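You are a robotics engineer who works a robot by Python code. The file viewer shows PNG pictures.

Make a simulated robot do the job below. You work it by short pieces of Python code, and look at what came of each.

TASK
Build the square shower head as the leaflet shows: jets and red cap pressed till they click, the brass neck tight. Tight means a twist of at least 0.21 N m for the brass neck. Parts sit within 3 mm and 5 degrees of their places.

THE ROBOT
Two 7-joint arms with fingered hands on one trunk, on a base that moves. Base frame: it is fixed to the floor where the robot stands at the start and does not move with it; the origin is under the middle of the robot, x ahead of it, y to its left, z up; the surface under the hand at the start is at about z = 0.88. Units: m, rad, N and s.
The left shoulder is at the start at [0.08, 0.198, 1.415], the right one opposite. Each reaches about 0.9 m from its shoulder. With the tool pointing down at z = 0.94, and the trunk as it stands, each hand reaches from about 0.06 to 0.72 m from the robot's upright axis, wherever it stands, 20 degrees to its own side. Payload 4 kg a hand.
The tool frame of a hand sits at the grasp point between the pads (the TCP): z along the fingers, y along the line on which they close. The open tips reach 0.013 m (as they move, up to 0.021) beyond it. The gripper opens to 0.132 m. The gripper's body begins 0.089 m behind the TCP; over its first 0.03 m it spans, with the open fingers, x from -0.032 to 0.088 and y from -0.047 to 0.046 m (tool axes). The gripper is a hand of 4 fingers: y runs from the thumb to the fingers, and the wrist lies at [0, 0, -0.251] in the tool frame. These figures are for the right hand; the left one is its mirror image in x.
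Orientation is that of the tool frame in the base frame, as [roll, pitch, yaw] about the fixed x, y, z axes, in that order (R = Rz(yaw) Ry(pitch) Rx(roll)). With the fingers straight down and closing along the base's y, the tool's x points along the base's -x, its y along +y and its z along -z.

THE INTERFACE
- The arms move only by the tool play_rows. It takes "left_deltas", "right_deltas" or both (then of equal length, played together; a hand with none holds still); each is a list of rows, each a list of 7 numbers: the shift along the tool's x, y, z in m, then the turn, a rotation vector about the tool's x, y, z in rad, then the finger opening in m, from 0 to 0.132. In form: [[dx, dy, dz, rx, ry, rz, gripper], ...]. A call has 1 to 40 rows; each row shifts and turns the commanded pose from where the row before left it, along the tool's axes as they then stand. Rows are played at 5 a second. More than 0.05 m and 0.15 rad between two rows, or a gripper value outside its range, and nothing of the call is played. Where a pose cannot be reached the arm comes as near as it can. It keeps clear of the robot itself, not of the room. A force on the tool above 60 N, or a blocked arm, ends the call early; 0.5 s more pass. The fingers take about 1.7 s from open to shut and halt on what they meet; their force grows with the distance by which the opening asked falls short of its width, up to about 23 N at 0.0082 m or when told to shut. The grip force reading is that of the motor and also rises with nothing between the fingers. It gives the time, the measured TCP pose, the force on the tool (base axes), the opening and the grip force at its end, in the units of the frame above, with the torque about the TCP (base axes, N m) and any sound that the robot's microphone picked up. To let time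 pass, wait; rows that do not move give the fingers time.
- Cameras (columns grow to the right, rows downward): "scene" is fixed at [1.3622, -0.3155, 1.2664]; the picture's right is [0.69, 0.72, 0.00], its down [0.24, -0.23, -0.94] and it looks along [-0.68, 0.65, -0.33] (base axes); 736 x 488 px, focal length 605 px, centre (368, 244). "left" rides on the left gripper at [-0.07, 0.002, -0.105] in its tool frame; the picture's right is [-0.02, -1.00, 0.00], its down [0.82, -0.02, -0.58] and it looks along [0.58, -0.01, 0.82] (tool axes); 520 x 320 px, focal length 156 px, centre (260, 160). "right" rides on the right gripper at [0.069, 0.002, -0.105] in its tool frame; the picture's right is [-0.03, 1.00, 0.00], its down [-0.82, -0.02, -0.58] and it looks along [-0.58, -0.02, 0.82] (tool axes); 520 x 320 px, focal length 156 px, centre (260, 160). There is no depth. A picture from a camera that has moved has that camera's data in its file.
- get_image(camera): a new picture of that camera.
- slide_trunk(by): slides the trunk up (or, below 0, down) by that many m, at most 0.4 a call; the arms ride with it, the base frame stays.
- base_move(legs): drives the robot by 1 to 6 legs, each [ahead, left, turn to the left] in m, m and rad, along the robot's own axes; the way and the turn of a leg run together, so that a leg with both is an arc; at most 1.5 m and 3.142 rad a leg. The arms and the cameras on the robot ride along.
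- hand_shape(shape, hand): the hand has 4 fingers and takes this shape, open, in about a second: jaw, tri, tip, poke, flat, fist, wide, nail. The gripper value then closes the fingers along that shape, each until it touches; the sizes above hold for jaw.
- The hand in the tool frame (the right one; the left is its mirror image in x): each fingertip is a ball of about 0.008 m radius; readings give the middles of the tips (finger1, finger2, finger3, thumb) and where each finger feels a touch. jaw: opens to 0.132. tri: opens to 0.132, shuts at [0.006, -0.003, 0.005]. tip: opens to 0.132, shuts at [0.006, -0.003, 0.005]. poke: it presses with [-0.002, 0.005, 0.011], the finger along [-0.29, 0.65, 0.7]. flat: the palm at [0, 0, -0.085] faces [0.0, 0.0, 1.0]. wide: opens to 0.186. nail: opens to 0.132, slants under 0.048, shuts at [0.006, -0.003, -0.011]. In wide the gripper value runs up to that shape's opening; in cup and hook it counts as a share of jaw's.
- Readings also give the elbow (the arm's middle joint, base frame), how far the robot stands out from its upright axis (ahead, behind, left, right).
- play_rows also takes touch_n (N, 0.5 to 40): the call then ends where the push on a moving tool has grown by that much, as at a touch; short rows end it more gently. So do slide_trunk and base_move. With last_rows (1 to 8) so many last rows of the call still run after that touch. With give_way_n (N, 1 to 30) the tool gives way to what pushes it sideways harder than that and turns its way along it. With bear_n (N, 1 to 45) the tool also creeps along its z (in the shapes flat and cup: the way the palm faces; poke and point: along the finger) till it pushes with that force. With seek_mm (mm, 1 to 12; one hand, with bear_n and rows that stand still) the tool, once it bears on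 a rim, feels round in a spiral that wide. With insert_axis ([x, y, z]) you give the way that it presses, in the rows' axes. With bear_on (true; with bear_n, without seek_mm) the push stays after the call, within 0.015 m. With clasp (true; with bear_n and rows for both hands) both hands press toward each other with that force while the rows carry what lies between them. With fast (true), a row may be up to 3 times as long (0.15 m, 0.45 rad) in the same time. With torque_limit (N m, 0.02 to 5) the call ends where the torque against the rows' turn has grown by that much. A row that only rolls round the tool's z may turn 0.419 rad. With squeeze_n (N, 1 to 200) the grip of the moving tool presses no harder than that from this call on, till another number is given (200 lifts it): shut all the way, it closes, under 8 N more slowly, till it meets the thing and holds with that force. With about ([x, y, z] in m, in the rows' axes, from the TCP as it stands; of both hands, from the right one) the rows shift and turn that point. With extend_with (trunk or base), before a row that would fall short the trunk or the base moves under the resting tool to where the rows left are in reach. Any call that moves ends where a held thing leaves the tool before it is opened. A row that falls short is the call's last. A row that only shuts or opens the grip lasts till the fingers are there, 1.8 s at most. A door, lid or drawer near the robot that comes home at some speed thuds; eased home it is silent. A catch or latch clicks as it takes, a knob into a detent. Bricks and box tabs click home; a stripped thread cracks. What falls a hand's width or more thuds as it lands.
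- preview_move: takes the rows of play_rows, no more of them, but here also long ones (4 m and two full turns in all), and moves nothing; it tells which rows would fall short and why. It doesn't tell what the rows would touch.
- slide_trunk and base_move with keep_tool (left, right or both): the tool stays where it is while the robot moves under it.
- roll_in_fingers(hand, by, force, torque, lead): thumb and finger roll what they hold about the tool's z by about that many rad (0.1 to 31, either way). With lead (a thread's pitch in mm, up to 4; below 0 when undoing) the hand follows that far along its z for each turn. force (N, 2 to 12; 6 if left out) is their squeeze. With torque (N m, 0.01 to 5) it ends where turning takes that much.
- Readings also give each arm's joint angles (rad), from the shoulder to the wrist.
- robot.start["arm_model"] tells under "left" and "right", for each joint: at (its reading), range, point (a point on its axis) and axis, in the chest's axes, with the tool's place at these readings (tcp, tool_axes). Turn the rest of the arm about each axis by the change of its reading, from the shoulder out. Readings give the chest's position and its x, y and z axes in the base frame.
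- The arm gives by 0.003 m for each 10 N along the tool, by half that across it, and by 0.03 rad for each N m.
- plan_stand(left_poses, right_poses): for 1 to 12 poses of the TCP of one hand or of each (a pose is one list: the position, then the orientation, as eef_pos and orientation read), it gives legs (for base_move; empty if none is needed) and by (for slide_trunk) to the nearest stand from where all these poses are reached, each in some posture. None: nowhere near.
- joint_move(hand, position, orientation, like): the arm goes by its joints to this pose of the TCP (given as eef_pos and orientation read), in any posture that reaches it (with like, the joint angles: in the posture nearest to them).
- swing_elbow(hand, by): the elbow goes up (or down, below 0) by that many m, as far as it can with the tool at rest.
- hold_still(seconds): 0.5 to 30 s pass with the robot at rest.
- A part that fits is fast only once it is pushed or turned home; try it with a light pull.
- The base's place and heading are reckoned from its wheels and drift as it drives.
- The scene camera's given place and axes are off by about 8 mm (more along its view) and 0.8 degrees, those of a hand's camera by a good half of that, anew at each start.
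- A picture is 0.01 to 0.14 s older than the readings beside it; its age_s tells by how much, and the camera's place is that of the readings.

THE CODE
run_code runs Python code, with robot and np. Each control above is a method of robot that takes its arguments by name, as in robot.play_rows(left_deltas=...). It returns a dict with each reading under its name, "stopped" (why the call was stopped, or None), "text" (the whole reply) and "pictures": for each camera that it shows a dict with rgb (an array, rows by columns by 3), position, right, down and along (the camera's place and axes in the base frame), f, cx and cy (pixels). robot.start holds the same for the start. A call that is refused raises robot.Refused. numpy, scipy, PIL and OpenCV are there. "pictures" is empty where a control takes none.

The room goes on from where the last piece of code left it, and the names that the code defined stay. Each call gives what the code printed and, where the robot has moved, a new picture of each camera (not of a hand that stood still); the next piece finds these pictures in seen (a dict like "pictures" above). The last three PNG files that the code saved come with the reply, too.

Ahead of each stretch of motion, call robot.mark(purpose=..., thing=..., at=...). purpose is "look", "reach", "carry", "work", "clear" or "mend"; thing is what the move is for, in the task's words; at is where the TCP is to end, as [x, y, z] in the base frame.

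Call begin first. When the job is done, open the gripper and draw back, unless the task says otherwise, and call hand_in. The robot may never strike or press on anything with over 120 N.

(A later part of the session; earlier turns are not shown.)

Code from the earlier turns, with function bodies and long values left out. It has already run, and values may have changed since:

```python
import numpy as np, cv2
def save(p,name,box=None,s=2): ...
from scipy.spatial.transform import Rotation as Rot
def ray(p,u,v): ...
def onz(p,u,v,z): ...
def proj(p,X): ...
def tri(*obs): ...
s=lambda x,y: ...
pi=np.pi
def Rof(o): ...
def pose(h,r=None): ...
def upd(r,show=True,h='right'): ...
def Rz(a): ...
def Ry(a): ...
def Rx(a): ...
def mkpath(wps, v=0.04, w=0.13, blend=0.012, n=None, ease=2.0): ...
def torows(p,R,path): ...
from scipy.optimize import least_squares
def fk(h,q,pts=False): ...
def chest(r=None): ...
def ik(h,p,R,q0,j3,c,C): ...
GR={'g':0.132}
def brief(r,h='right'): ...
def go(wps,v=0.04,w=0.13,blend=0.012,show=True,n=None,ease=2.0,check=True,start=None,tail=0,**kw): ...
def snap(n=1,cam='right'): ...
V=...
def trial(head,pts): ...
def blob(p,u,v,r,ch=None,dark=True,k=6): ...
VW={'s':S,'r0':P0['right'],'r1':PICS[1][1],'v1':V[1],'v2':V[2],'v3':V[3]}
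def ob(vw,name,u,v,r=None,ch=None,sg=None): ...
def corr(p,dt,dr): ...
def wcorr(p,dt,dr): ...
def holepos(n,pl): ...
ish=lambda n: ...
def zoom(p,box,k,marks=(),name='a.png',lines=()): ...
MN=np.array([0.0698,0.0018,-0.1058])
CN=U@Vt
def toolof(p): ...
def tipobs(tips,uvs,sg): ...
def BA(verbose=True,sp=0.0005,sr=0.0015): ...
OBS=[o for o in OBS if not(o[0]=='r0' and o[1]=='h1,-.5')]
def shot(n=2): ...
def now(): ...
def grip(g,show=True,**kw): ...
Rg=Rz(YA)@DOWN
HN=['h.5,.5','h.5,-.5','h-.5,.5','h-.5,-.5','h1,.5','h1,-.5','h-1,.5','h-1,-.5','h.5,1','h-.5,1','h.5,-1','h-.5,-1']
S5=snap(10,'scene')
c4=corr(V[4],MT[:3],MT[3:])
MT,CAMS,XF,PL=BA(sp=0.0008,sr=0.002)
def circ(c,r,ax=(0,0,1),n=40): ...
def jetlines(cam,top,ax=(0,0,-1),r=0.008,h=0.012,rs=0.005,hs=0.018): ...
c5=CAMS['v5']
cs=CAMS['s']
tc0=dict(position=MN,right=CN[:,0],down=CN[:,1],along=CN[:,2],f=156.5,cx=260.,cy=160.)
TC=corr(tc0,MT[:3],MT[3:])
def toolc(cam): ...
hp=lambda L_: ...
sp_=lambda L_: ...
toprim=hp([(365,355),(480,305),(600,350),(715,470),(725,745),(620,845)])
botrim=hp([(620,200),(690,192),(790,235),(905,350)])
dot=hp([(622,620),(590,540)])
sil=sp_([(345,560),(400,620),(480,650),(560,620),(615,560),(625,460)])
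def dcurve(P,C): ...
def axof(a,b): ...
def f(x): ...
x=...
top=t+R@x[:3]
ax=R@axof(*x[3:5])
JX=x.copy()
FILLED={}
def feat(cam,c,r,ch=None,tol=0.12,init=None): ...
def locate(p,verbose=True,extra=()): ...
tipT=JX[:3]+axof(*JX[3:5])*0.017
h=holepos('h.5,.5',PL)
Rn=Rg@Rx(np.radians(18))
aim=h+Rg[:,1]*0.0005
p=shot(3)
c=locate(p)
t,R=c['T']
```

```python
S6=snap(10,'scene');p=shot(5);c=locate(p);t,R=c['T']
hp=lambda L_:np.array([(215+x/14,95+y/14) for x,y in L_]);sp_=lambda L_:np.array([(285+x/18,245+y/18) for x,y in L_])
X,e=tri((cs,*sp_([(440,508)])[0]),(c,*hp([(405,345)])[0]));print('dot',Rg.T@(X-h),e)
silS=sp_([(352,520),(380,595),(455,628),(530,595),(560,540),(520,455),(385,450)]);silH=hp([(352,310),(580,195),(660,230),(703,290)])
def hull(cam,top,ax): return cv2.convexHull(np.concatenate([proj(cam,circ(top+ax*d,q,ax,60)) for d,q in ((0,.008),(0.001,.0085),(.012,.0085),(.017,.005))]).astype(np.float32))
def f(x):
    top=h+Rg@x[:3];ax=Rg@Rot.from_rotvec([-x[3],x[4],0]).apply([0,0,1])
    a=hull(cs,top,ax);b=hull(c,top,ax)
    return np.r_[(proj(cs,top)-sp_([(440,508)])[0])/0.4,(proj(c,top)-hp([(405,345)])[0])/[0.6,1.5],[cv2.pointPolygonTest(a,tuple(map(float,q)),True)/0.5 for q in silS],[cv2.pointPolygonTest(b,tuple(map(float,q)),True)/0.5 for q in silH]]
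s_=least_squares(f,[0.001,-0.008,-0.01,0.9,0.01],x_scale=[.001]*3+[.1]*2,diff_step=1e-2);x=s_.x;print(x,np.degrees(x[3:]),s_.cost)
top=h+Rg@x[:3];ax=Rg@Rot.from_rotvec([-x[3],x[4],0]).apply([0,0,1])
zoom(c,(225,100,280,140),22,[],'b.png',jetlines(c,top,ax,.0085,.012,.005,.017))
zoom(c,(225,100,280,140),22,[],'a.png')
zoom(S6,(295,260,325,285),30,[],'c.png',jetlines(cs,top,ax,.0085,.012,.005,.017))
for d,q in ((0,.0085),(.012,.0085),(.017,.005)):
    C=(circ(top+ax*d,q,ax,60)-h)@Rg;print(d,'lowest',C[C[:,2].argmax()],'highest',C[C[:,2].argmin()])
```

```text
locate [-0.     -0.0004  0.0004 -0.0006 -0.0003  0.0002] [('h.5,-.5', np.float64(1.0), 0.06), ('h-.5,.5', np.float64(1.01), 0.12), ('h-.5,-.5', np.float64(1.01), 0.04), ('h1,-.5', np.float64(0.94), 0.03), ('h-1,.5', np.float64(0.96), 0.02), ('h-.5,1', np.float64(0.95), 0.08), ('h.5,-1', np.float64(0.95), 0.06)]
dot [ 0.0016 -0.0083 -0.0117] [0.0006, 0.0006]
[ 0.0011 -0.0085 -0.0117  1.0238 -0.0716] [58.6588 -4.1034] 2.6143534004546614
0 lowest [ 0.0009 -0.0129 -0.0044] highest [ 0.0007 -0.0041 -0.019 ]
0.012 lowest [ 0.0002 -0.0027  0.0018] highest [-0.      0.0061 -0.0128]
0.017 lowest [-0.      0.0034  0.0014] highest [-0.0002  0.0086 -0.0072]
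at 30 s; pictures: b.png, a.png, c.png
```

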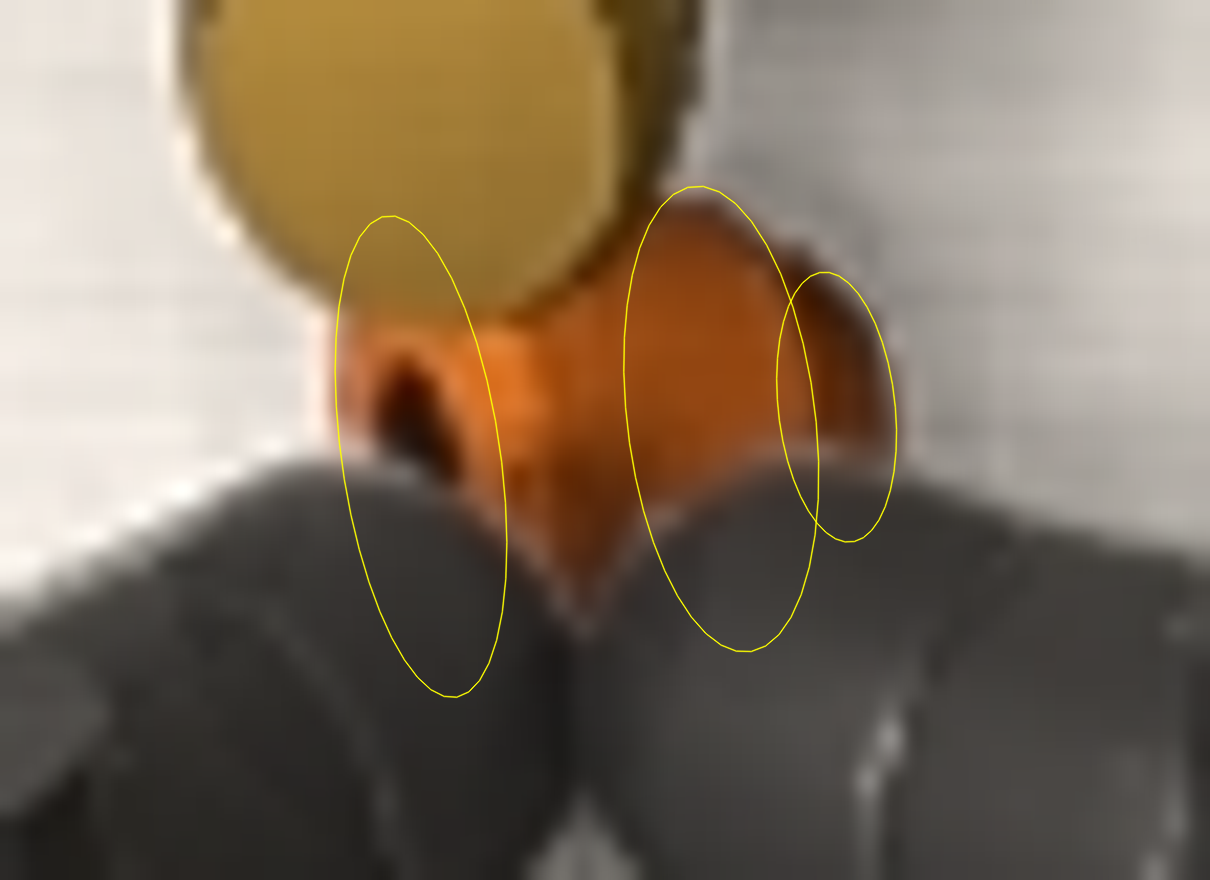

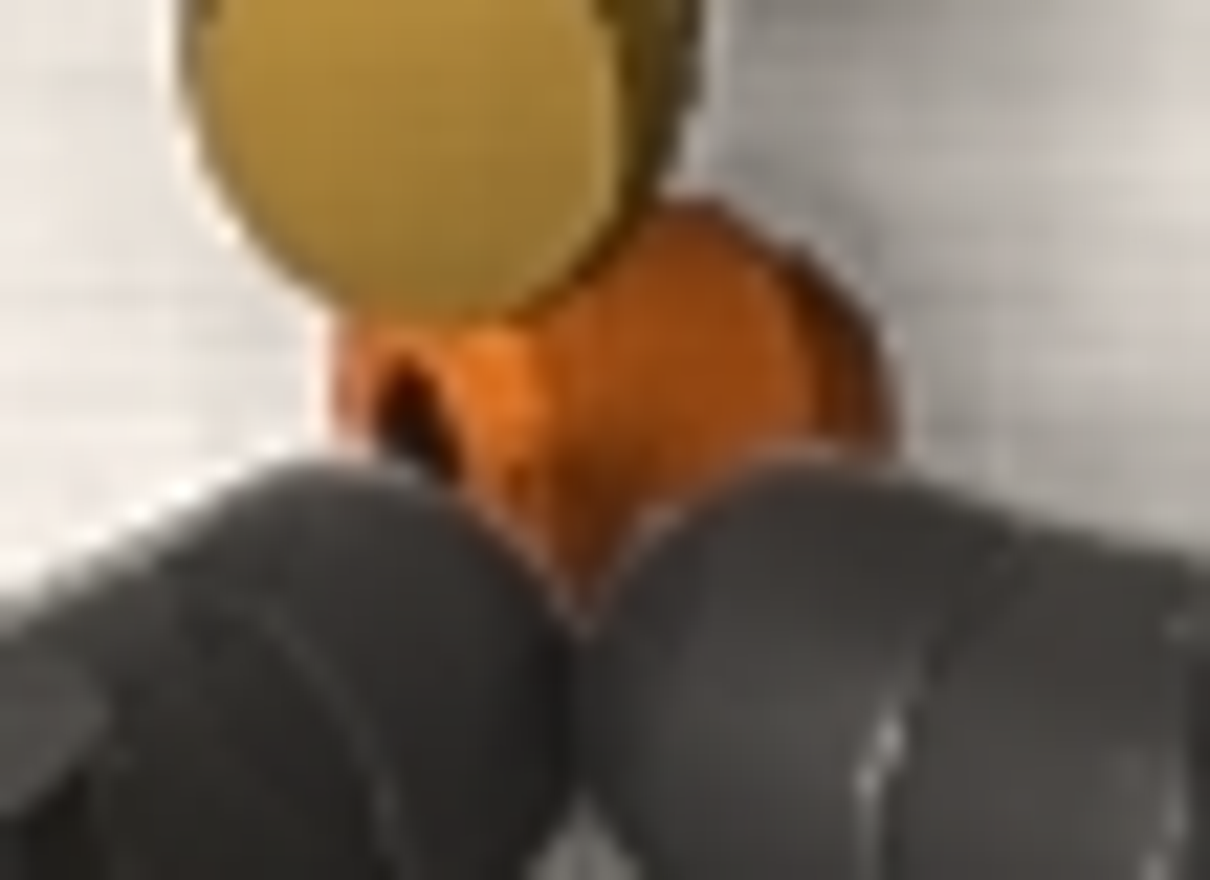

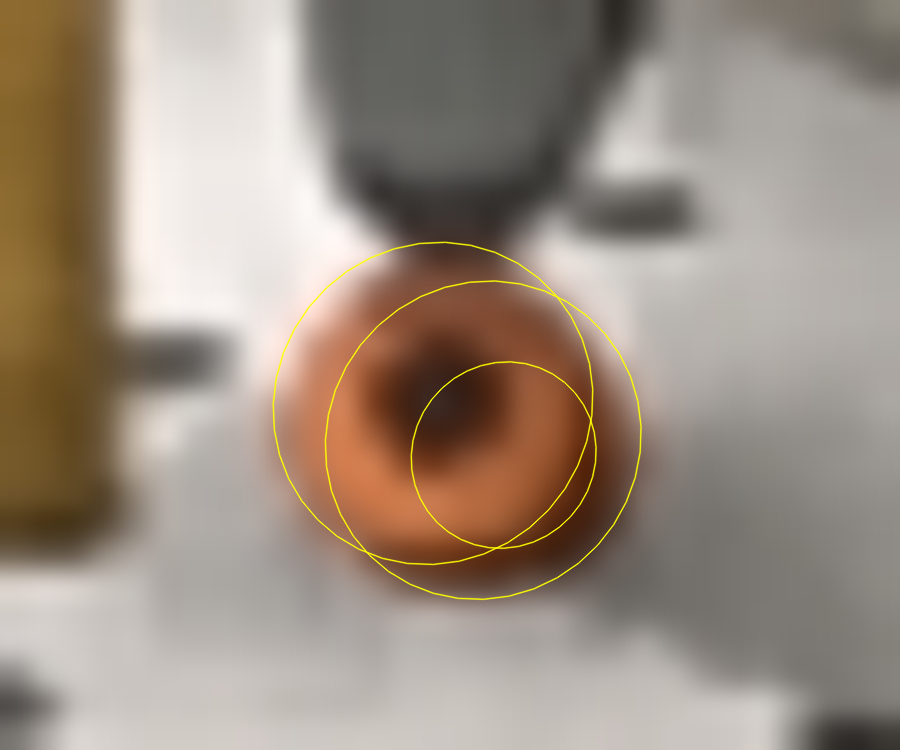

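```python
gv=np.array([0.0188,-0.0018,0.002])  # groove between the shut near tips
def at(x,y,H): return h+Rg@np.array([x,y,-H])-Rg@gv
print('groove now',Rg.T@(t+R@gv-h))
robot.mark(purpose='mend',thing='orange jet',at=list(at(0,0.007,0.021)))
go([(at(0.0007,-0.0045,0.028),Rg),(at(0.0007,-0.0045,0.0235),Rg)],start=(t,R),v=0.003,w=0.06,blend=0,touch_n=2,check=False)
def look(box=(225,95,285,145),sbox=(290,250,335,288),hn='h.5,.5'):
    global p,c,t,R
    p=shot(3);c=locate(p,False);t,R=c['T'];print('groove',Rg.T@(t+R@gv-h))
    zoom(c,box,16,[],'b.png');zoom(snap(6,'scene'),sbox,20,[],'c.png')
look()
```

```text
groove now [ 0.0001 -0.     -0.0292]
t 31.9 stopped: None
right_eef_pos: [0.6787, 0.2554, 0.924]
right_orientation: [-3.137, -0.001, -2.407]
right_contact_force: [0.1, -0.3, -0.1]
right_moment: [-0.01, 0.0, 0.0]
right_finger_gap: 0.0068
right_grip_force: 0.1
right_fingertips: [[0.0178, 0.0103, 0.0054], [-0.0179, 0.011, 0.0053], [-0.0177, -0.0109, 0.0045], [0.0181, -0.0108, 0.0055]]
right_joint angles: [-0.162, 0.271, -0.307, 2.014, 2.073, 2.601, 0.346]
right joints allow a turn about the tool's z of: [2.618, -3.316]
chest position: [0.2153, 0.2047, 1.4183]
groove [ 0.0006 -0.004  -0.0233]
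at 32 s; pictures: scene, right, b.png, c.png
```

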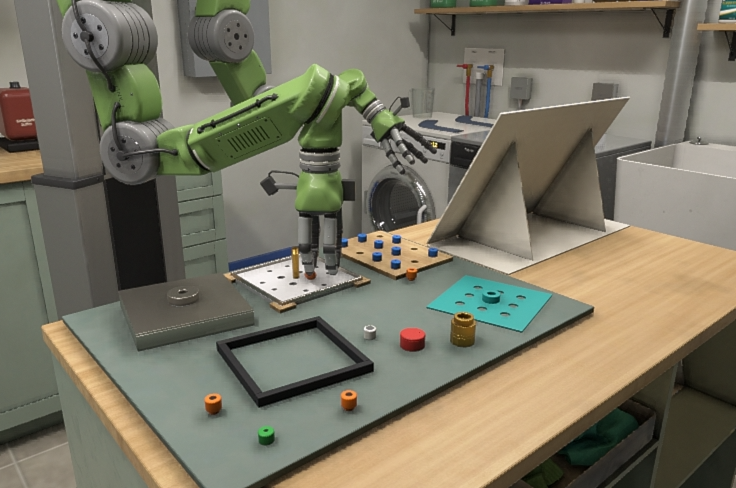

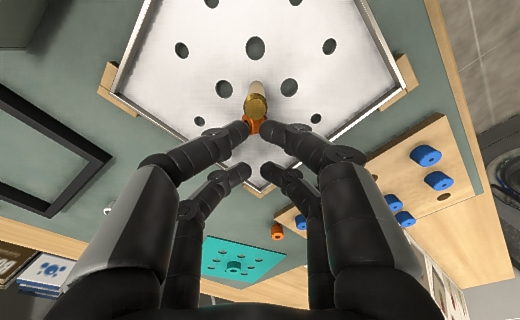

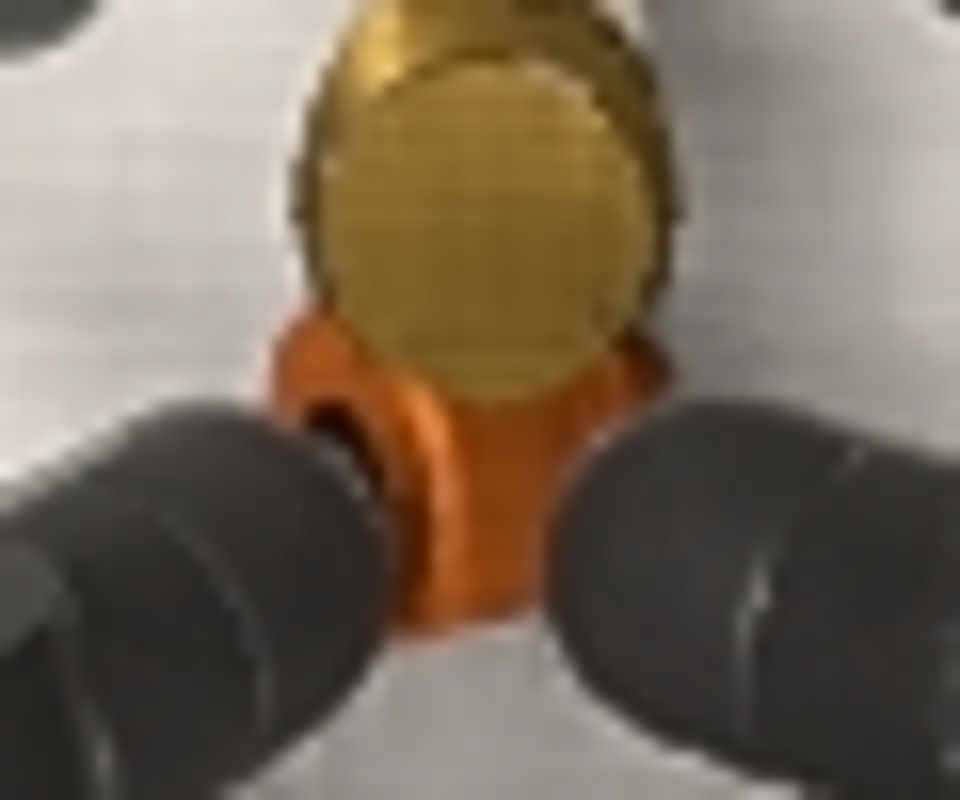

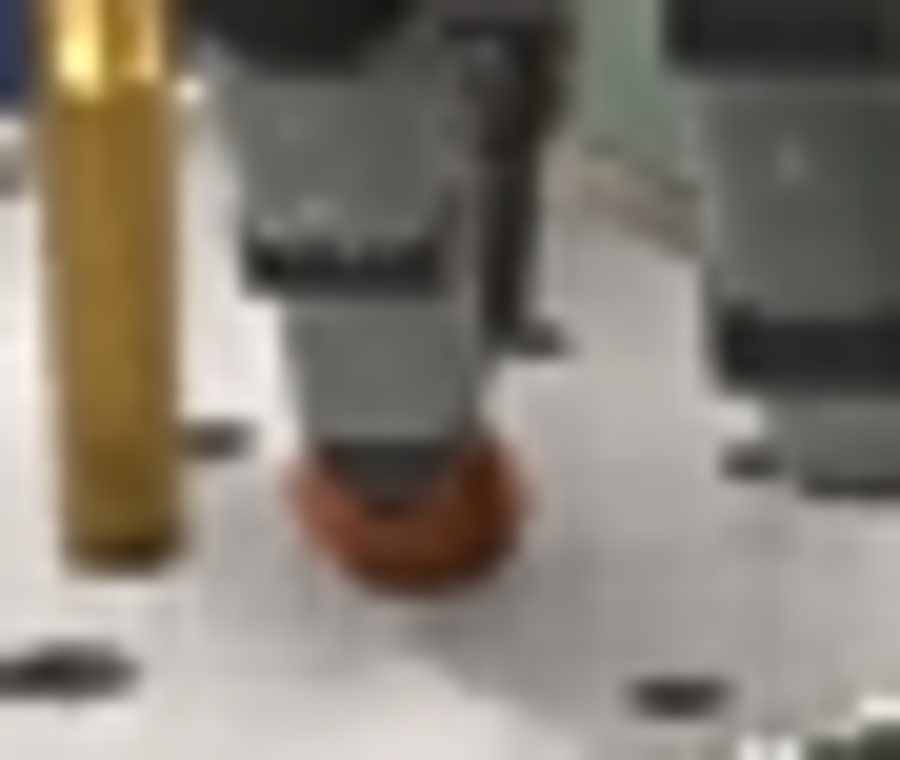

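```python
gv=np.array([0.018,-0.0108,0.005]) # thumb ball
print(Rg.T@(t+R@gv-h))
go([(at(0.0007,-0.0125,0.0295),Rg),(at(0.0007,-0.0045,0.030),Rg),(at(0.0007,-0.0045,0.026),Rg)],start=(t,R),v=0.005,blend=0.001,touch_n=2,check=False)
look()
```

```text
[-0.0002 -0.0131 -0.0204]
t 33.9 stopped: None
right_eef_pos: [0.6707, 0.2606, 0.9313]
right_orientation: [3.137, -0.001, -2.408]
right_contact_force: [1.1, 0.2, -0.2]
right_moment: [0.01, -0.02, -0.03]
right_finger_gap: 0.0068
right_grip_force: 0.1
right_fingertips: [[0.0178, 0.0103, 0.0054], [-0.0179, 0.011, 0.0053], [-0.0177, -0.0109, 0.0045], [0.0181, -0.0108, 0.0055]]
right_joint angles: [-0.18, 0.269, -0.302, 2.03, 2.039, 2.656, 0.321]
right joints allow a turn about the tool's z of: [2.618, -3.316]
chest position: [0.2153, 0.2047, 1.4183]
groove [ 0.0007 -0.0042 -0.026 ]
at 34 s; pictures: scene, right, b.png, c.png
```

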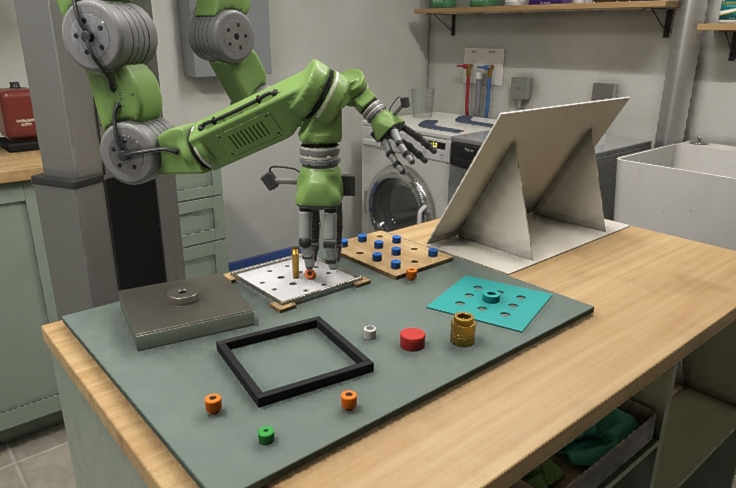

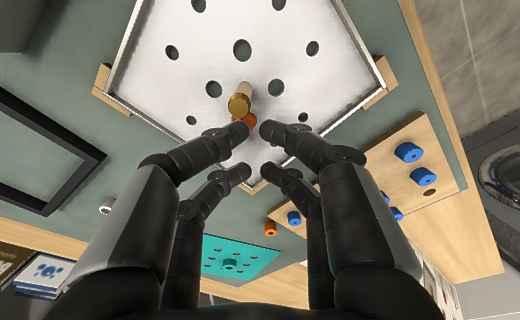

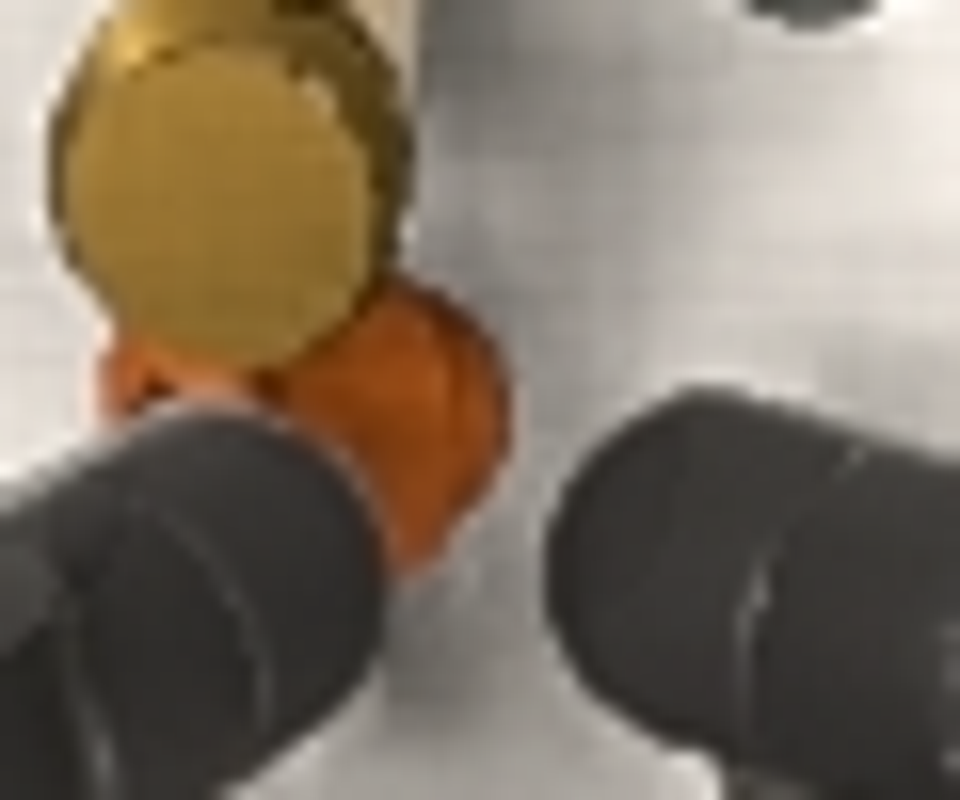

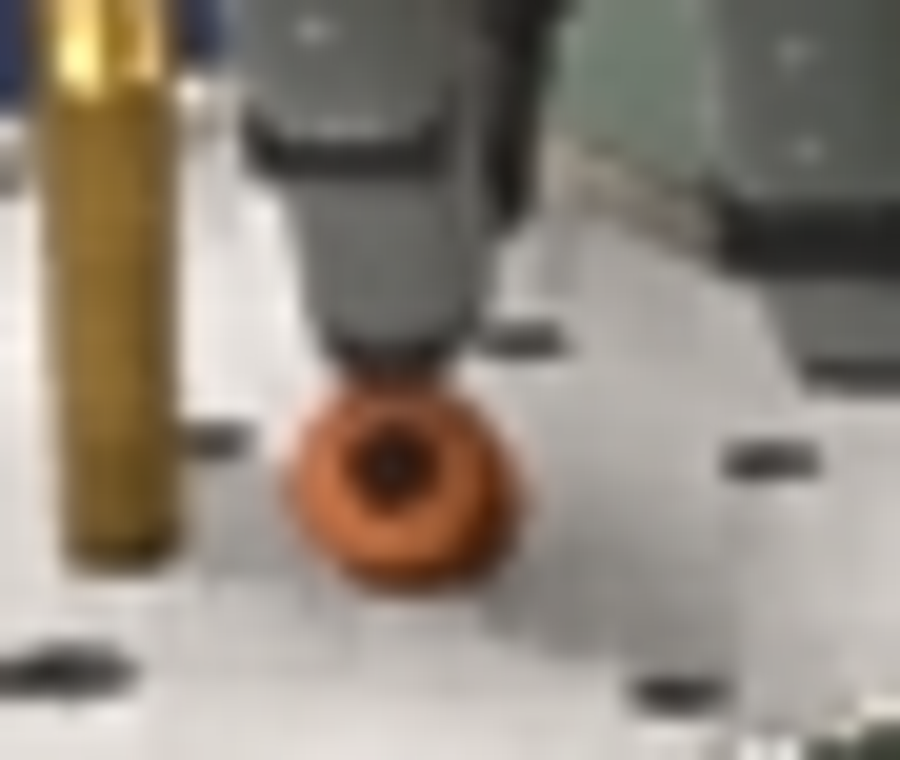

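```python
g=GR['g']
rows=[[0,0,0.0004,0,0,0,g]]*2+[[0,0,0,0,0,0,g]]*2+[[0,0.001,0,0,0,0,g]]*6
r=upd(robot.play_rows(right_deltas=rows,bear_n=2.5),False);brief(r)
look()
```

```text
t 36.2 stopped: None
right_eef_pos: [0.6699, 0.2667, 0.9297]
right_orientation: [3.139, -0.001, -2.407]
right_contact_force: [-0.1, -1.9, 4.5]
right_moment: [-0.1, 0.0, 0.05]
right_finger_gap: 0.0074
right_grip_force: 0.0
right_fingertips: [[0.0178, 0.0103, 0.0054], [-0.0179, 0.011, 0.0053], [-0.0177, -0.0109, 0.0045], [0.0184, -0.0121, 0.0047]]
right_touch: [-, -, -, [0.019, -0.0124, 0.0139]]
right_joint angles: [-0.197, 0.269, -0.298, 2.025, 2.039, 2.649, 0.342]
right joints allow a turn about the tool's z of: [2.618, -3.316]
chest position: [0.2153, 0.2027, 1.4194]
groove [-0.0005  0.0015 -0.0256]
at 36 s; pictures: scene, right, b.png, c.png
```

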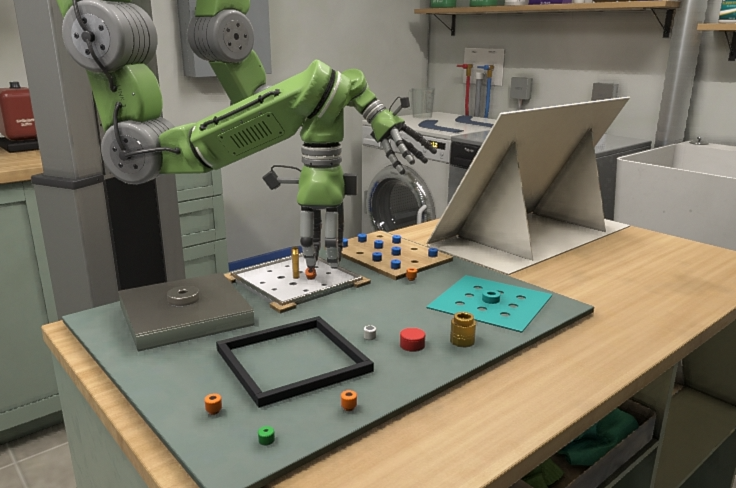

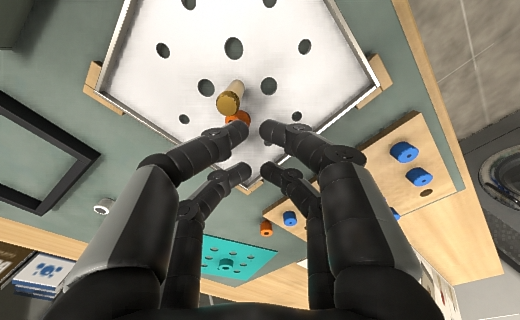

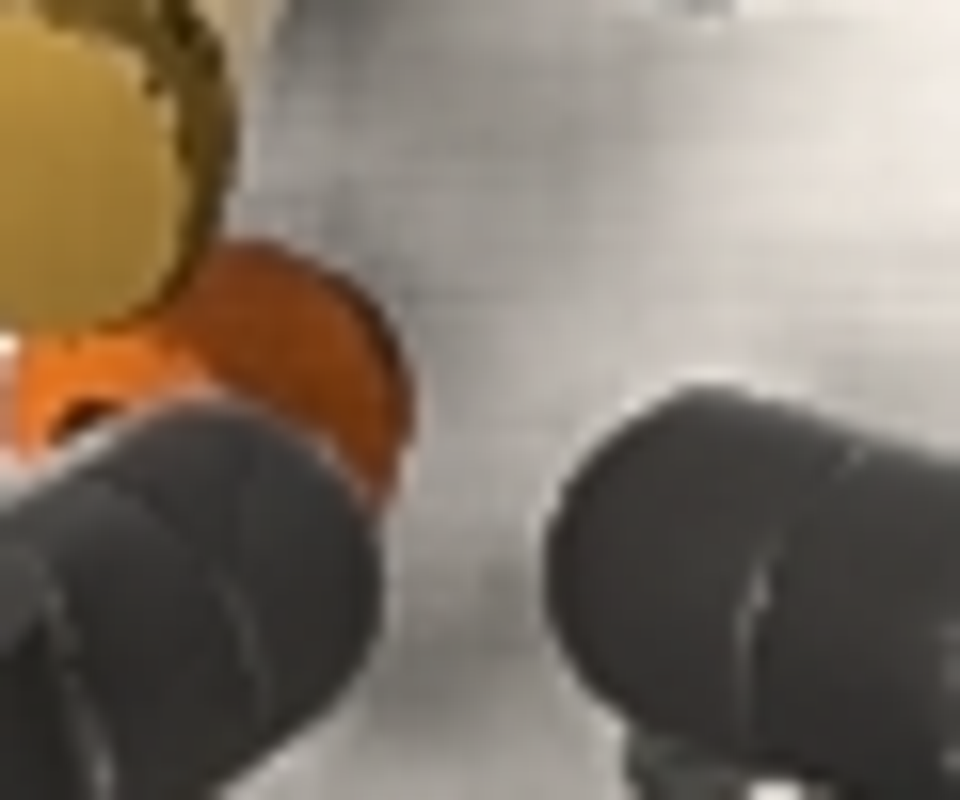

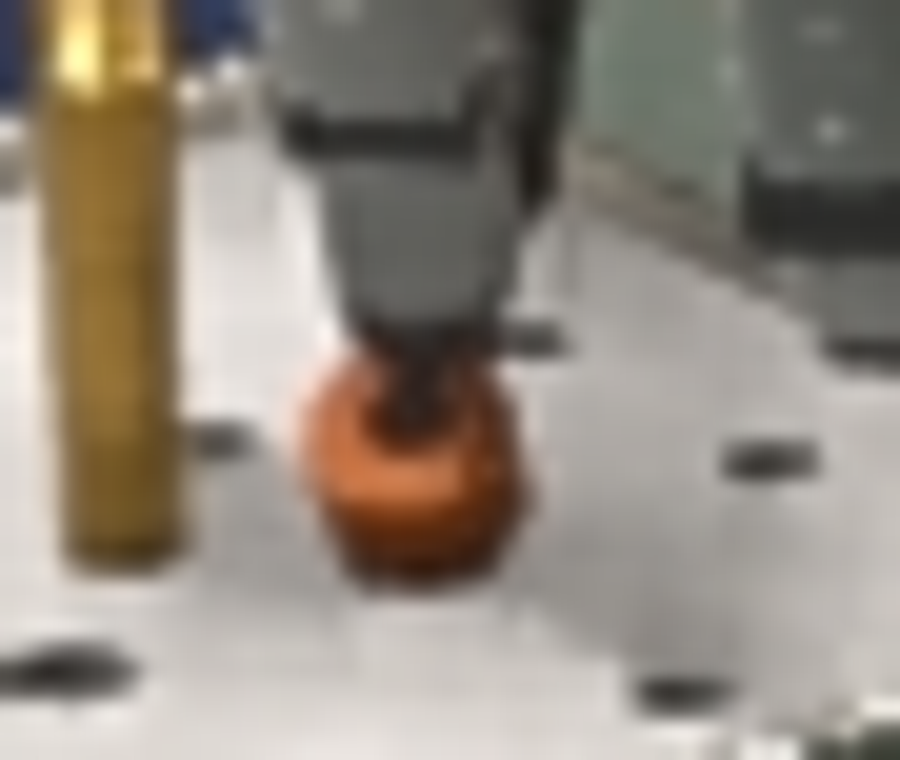

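```python
rows=[[0.0001,0.001,0,0,0,0,g]]*7+[[0,0,0,0,0,0,g]]*2
r=upd(robot.play_rows(right_deltas=rows,bear_n=2.5),False);brief(r)
look(box=(205,95,275,145))
```

```text
t 38.7 stopped: None
right_eef_pos: [0.6619, 0.2707, 0.9292]
right_orientation: [3.137, 0.001, -2.409]
right_contact_force: [1.1, 0.3, 2.5]
right_mean force: [0.12, 0.34, 2.49]
right_moment: [-0.05, -0.02, 0.0]
right_finger_gap: 0.0078
right_grip_force: 0.1
right_fingertips: [[0.0178, 0.0103, 0.0054], [-0.0179, 0.011, 0.0053], [-0.0177, -0.0109, 0.0045], [0.0184, -0.0113, 0.0063]]
right_touch: [-, -, -, [0.0166, -0.0142, 0.014]]
right_joint angles: [-0.215, 0.26, -0.295, 2.032, 2.033, 2.66, 0.354]
right joints allow a turn about the tool's z of: [2.618, -3.316]
chest position: [0.2147, 0.2045, 1.4197]
groove [ 0.0009  0.0093 -0.0262]
at 39 s; pictures: scene, right, b.png, c.png
```

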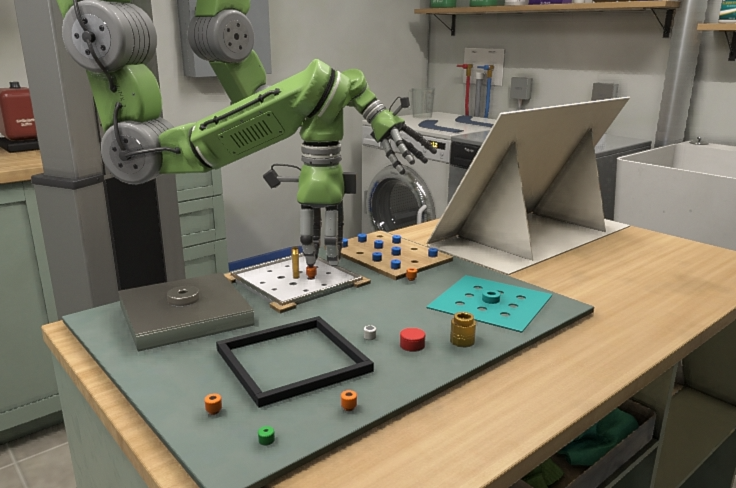

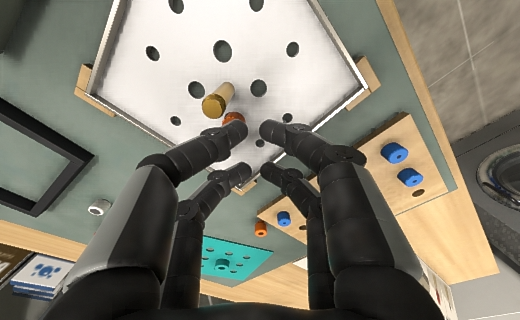

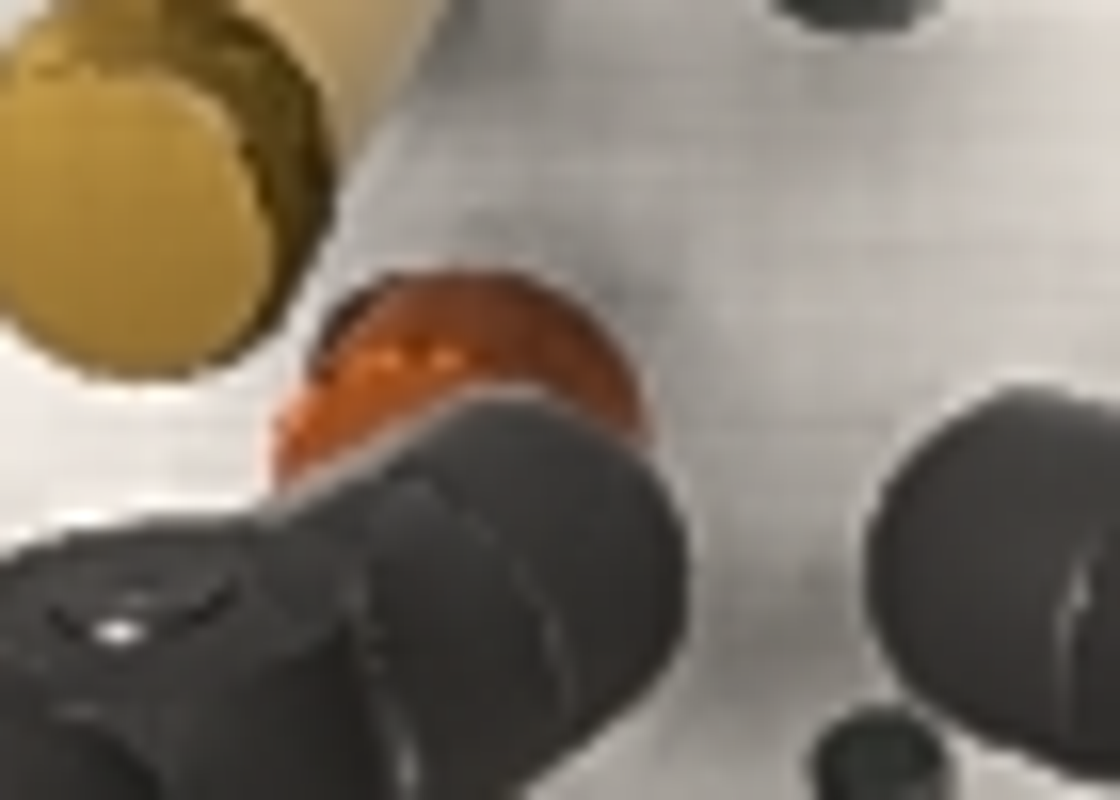

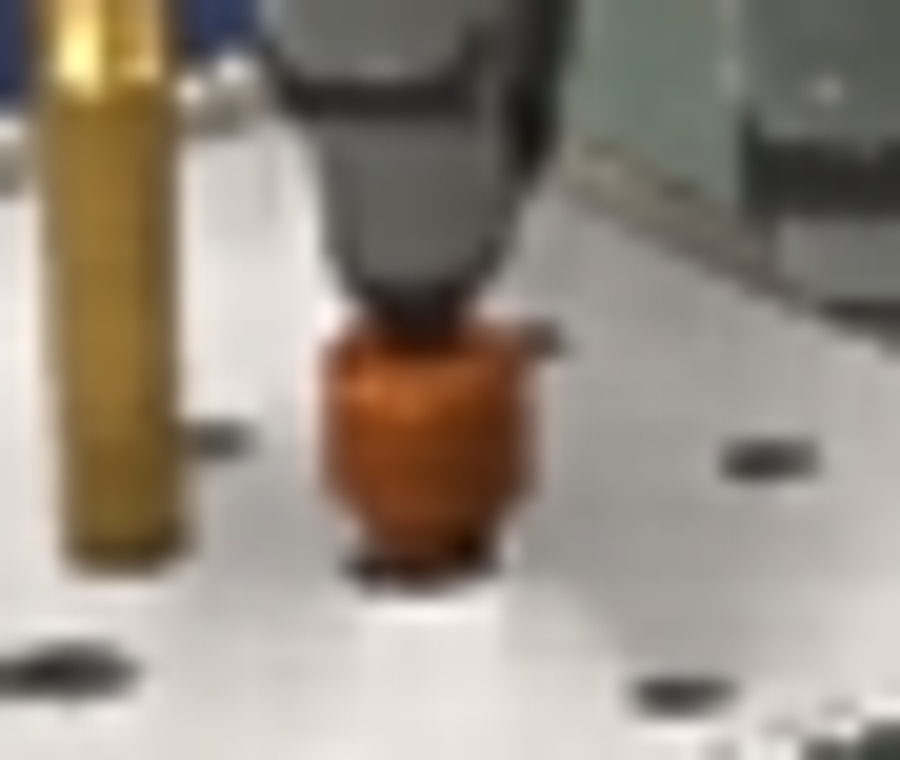

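```python
S6=snap(10,'scene')
hp=lambda L_:np.array([(205+x/16,95+y/16) for x,y in L_]);sp_=lambda L_:np.array([(290+x/20,250+y/20) for x,y in L_])
silS=sp_([(322,370),(324,470),(535,370),(537,470),(500,315),(372,535),(485,535)]);silH=hp([(272,455),(300,400),(345,335),(470,275),(560,300),(620,360),(645,430)])
def hull(cam,top,ax): return cv2.convexHull(np.concatenate([proj(cam,circ(top+ax*d,q,ax,60)) for d,q in ((0,.008),(0.001,.0085),(.012,.0085),(.017,.005))]).astype(np.float32))
def f(x):
    top=h+Rg@x[:3];ax=Rg@Rot.from_rotvec([-x[3],x[4],0]).apply([0,0,1])
    a=hull(cs,top,ax);b=hull(c,top,ax)
    return np.r_[[cv2.pointPolygonTest(a,tuple(map(float,q)),True)/0.6 for q in silS],[cv2.pointPolygonTest(b,tuple(map(float,q)),True)/0.3 for q in silH],(x[2]+0.017)/0.001]
s_=least_squares(f,[0.001,0.002,-0.017,0.05,0.05],x_scale=[.001]*3+[.1]*2,diff_step=3e-2);x=s_.x;print(x,np.degrees(x[3:]),s_.cost)
top=h+Rg@x[:3];ax=Rg@Rot.from_rotvec([-x[3],x[4],0]).apply([0,0,1]);print('stem tip',Rg.T@(top+ax*0.017-h))
zoom(c,(210,100,260,135),24,[],'b.png',jetlines(c,top,ax,.0085,.012,.005,.017)+[proj(c,circ(h,.0063))])
zoom(S6,(297,260,327,285),30,[],'c.png',jetlines(cs,top,ax,.0085,.012,.005,.017)+[proj(cs,circ(h,.0063))])
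```

```text
[-0.0005  0.0029 -0.0178  0.089   0.0293] [5.0979 1.6776] 1.1582957043387594
stem tip [ 0.      0.0044 -0.0009]
at 39 s; pictures: b.png, c.png
```

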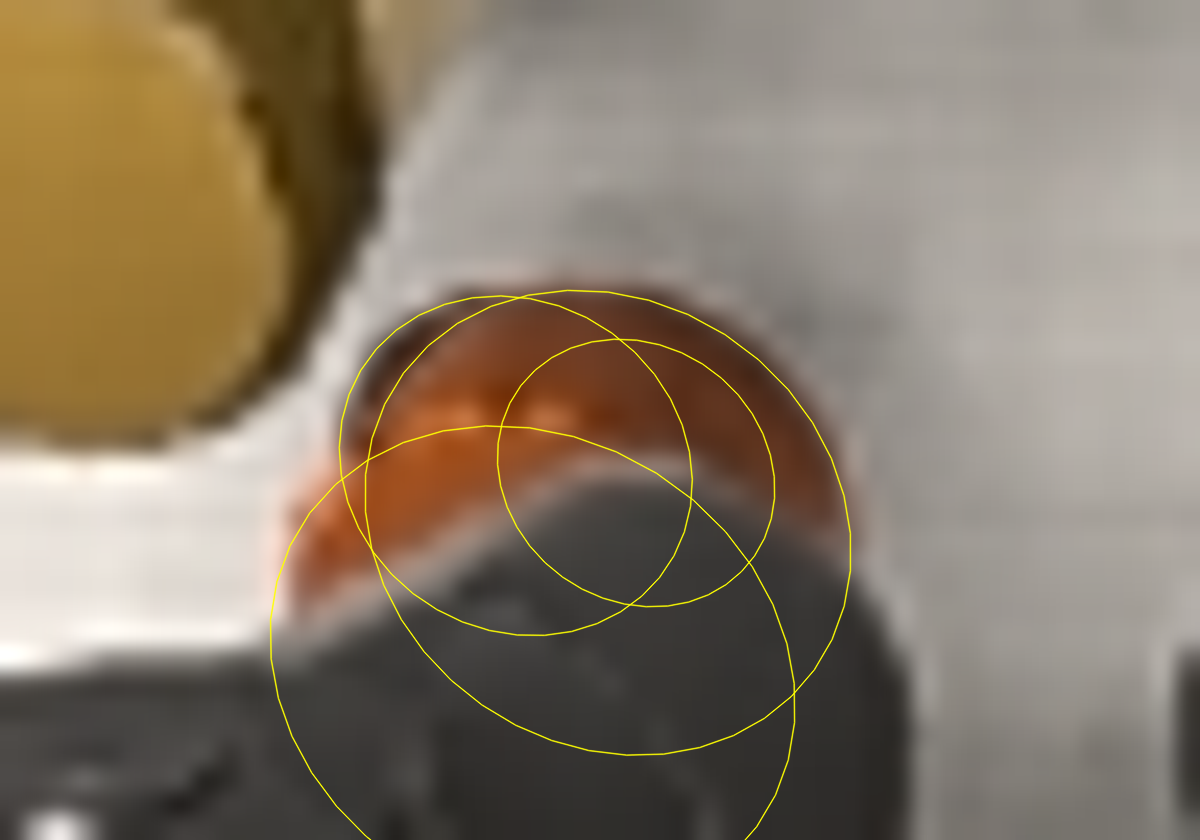

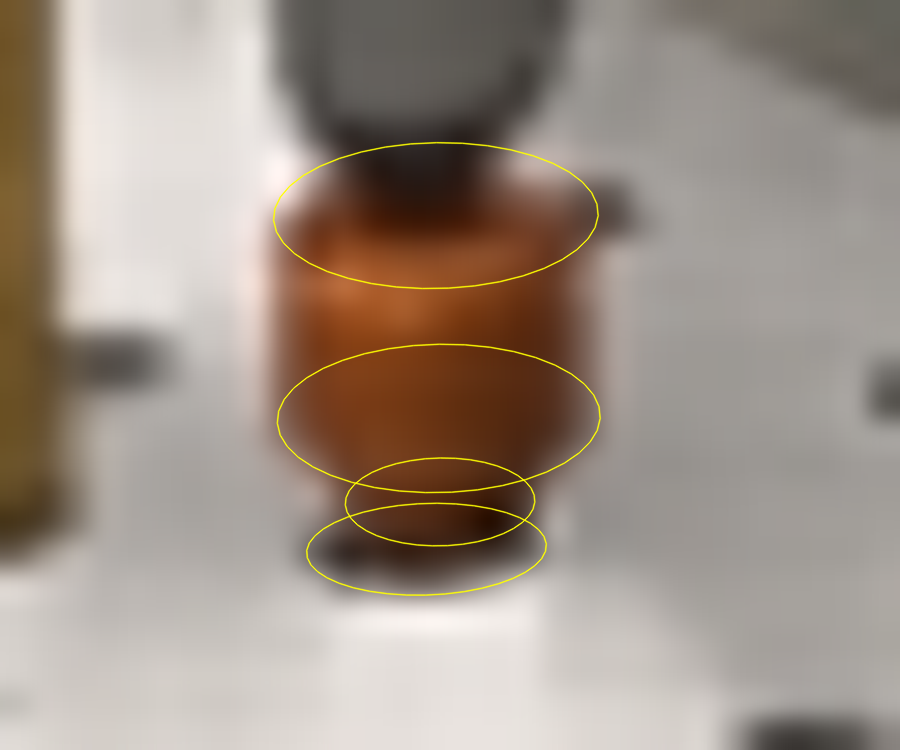

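```python
rows=[[0,-0.0009,0,0,0,0,g]]*4+[[0,0,0,0,0,0,g]]*2
r=upd(robot.play_rows(right_deltas=rows,bear_n=2.5),False);brief(r)
look(box=(205,95,275,145))
```

```text
t 40.2 stopped: None
right_eef_pos: [0.6657, 0.2682, 0.9317]
right_orientation: [3.137, 0.001, -2.409]
right_contact_force: [-0.2, -0.5, 1.3]
right_mean force: [-0.04, -0.55, 2.36]
right_moment: [-0.06, 0.0, -0.02]
right_finger_gap: 0.0064
right_grip_force: 0.1
right_fingertips: [[0.0178, 0.0103, 0.0054], [-0.0179, 0.011, 0.0053], [-0.0177, -0.0109, 0.0045], [0.0177, -0.0117, 0.006]]
right_touch: [-, -, -, [0.0189, -0.0131, 0.0148]]
right_joint angles: [-0.206, 0.262, -0.295, 2.03, 2.032, 2.66, 0.344]
right joints allow a turn about the tool's z of: [2.618, -3.316]
chest position: [0.2145, 0.2042, 1.4197]
groove [ 0.0007  0.0059 -0.026 ]
at 40 s; pictures: scene, b.png, c.png
```

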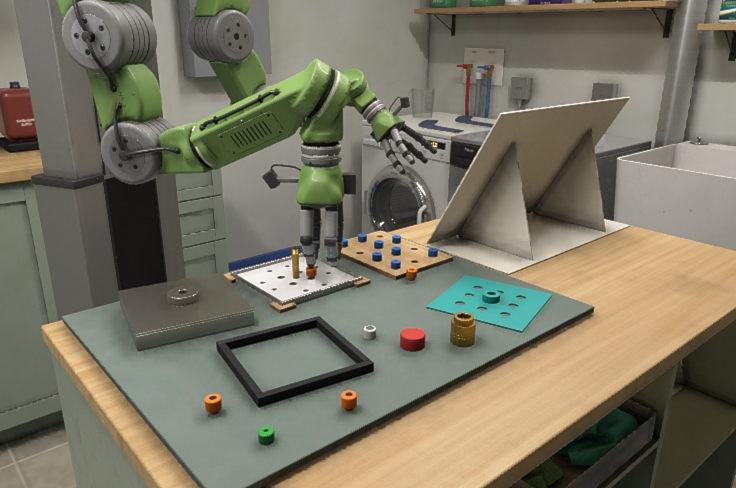

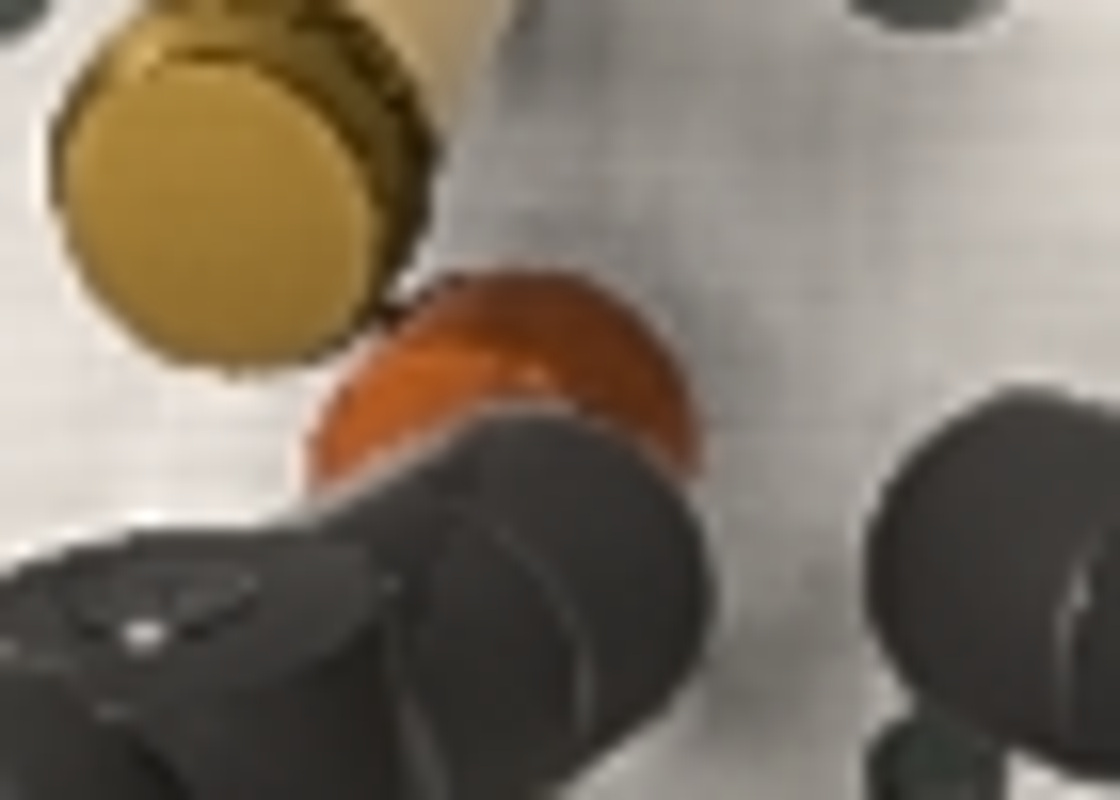

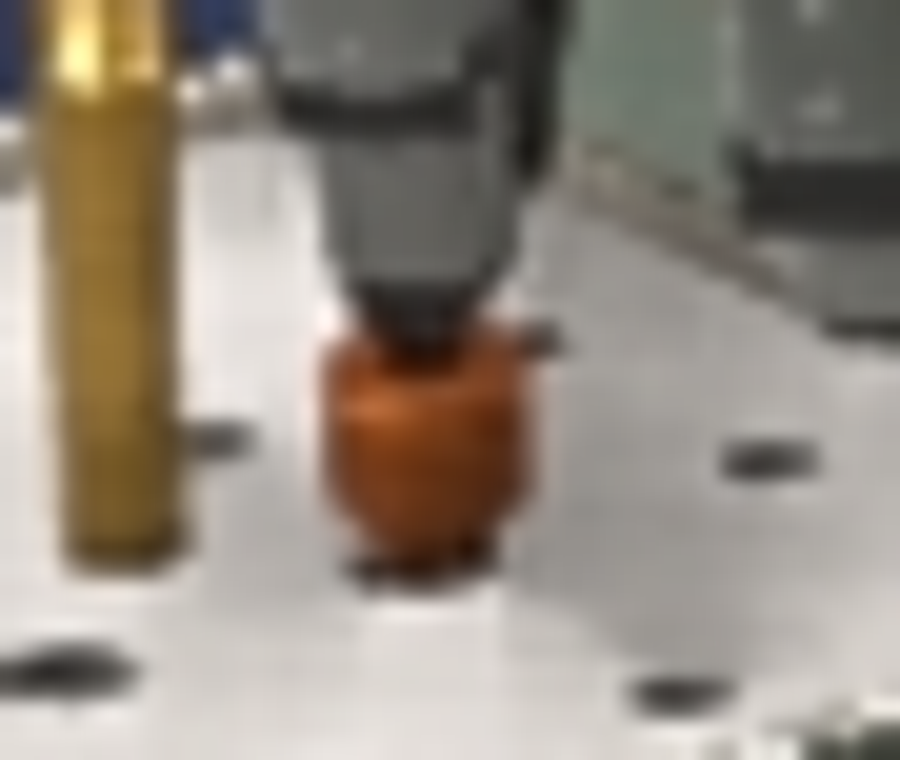

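```python
go([(t+[0,0,0.005],Rg),(h+Rg@np.array([-0.018,0,-0.034]),Rg,0.028)],start=(t,R),v=0.004,blend=0.001,check=False)
look(box=(220,90,290,140))
```

```text
t 42.5 stopped: None
right_eef_pos: [0.6755, 0.2551, 0.9319]
right_orientation: [-3.138, -0.002, -2.408]
right_contact_force: [-0.3, 0.5, -0.2]
right_moment: [-0.02, 0.01, -0.01]
right_finger_gap: 0.0274
right_grip_force: 0.0
right_fingertips: [[0.0182, 0.022, 0.0049], [-0.018, 0.0228, 0.0053], [-0.0177, -0.0217, 0.0054], [0.0172, -0.022, 0.0052]]
right_joint angles: [-0.168, 0.265, -0.29, 2.03, 2.011, 2.676, 0.288]
right joints allow a turn about the tool's z of: [2.618, -3.316]
chest position: [0.2149, 0.2043, 1.4197]
groove [ 0.0012 -0.0112 -0.0285]
at 42 s; pictures: scene, right, b.png, c.png
```

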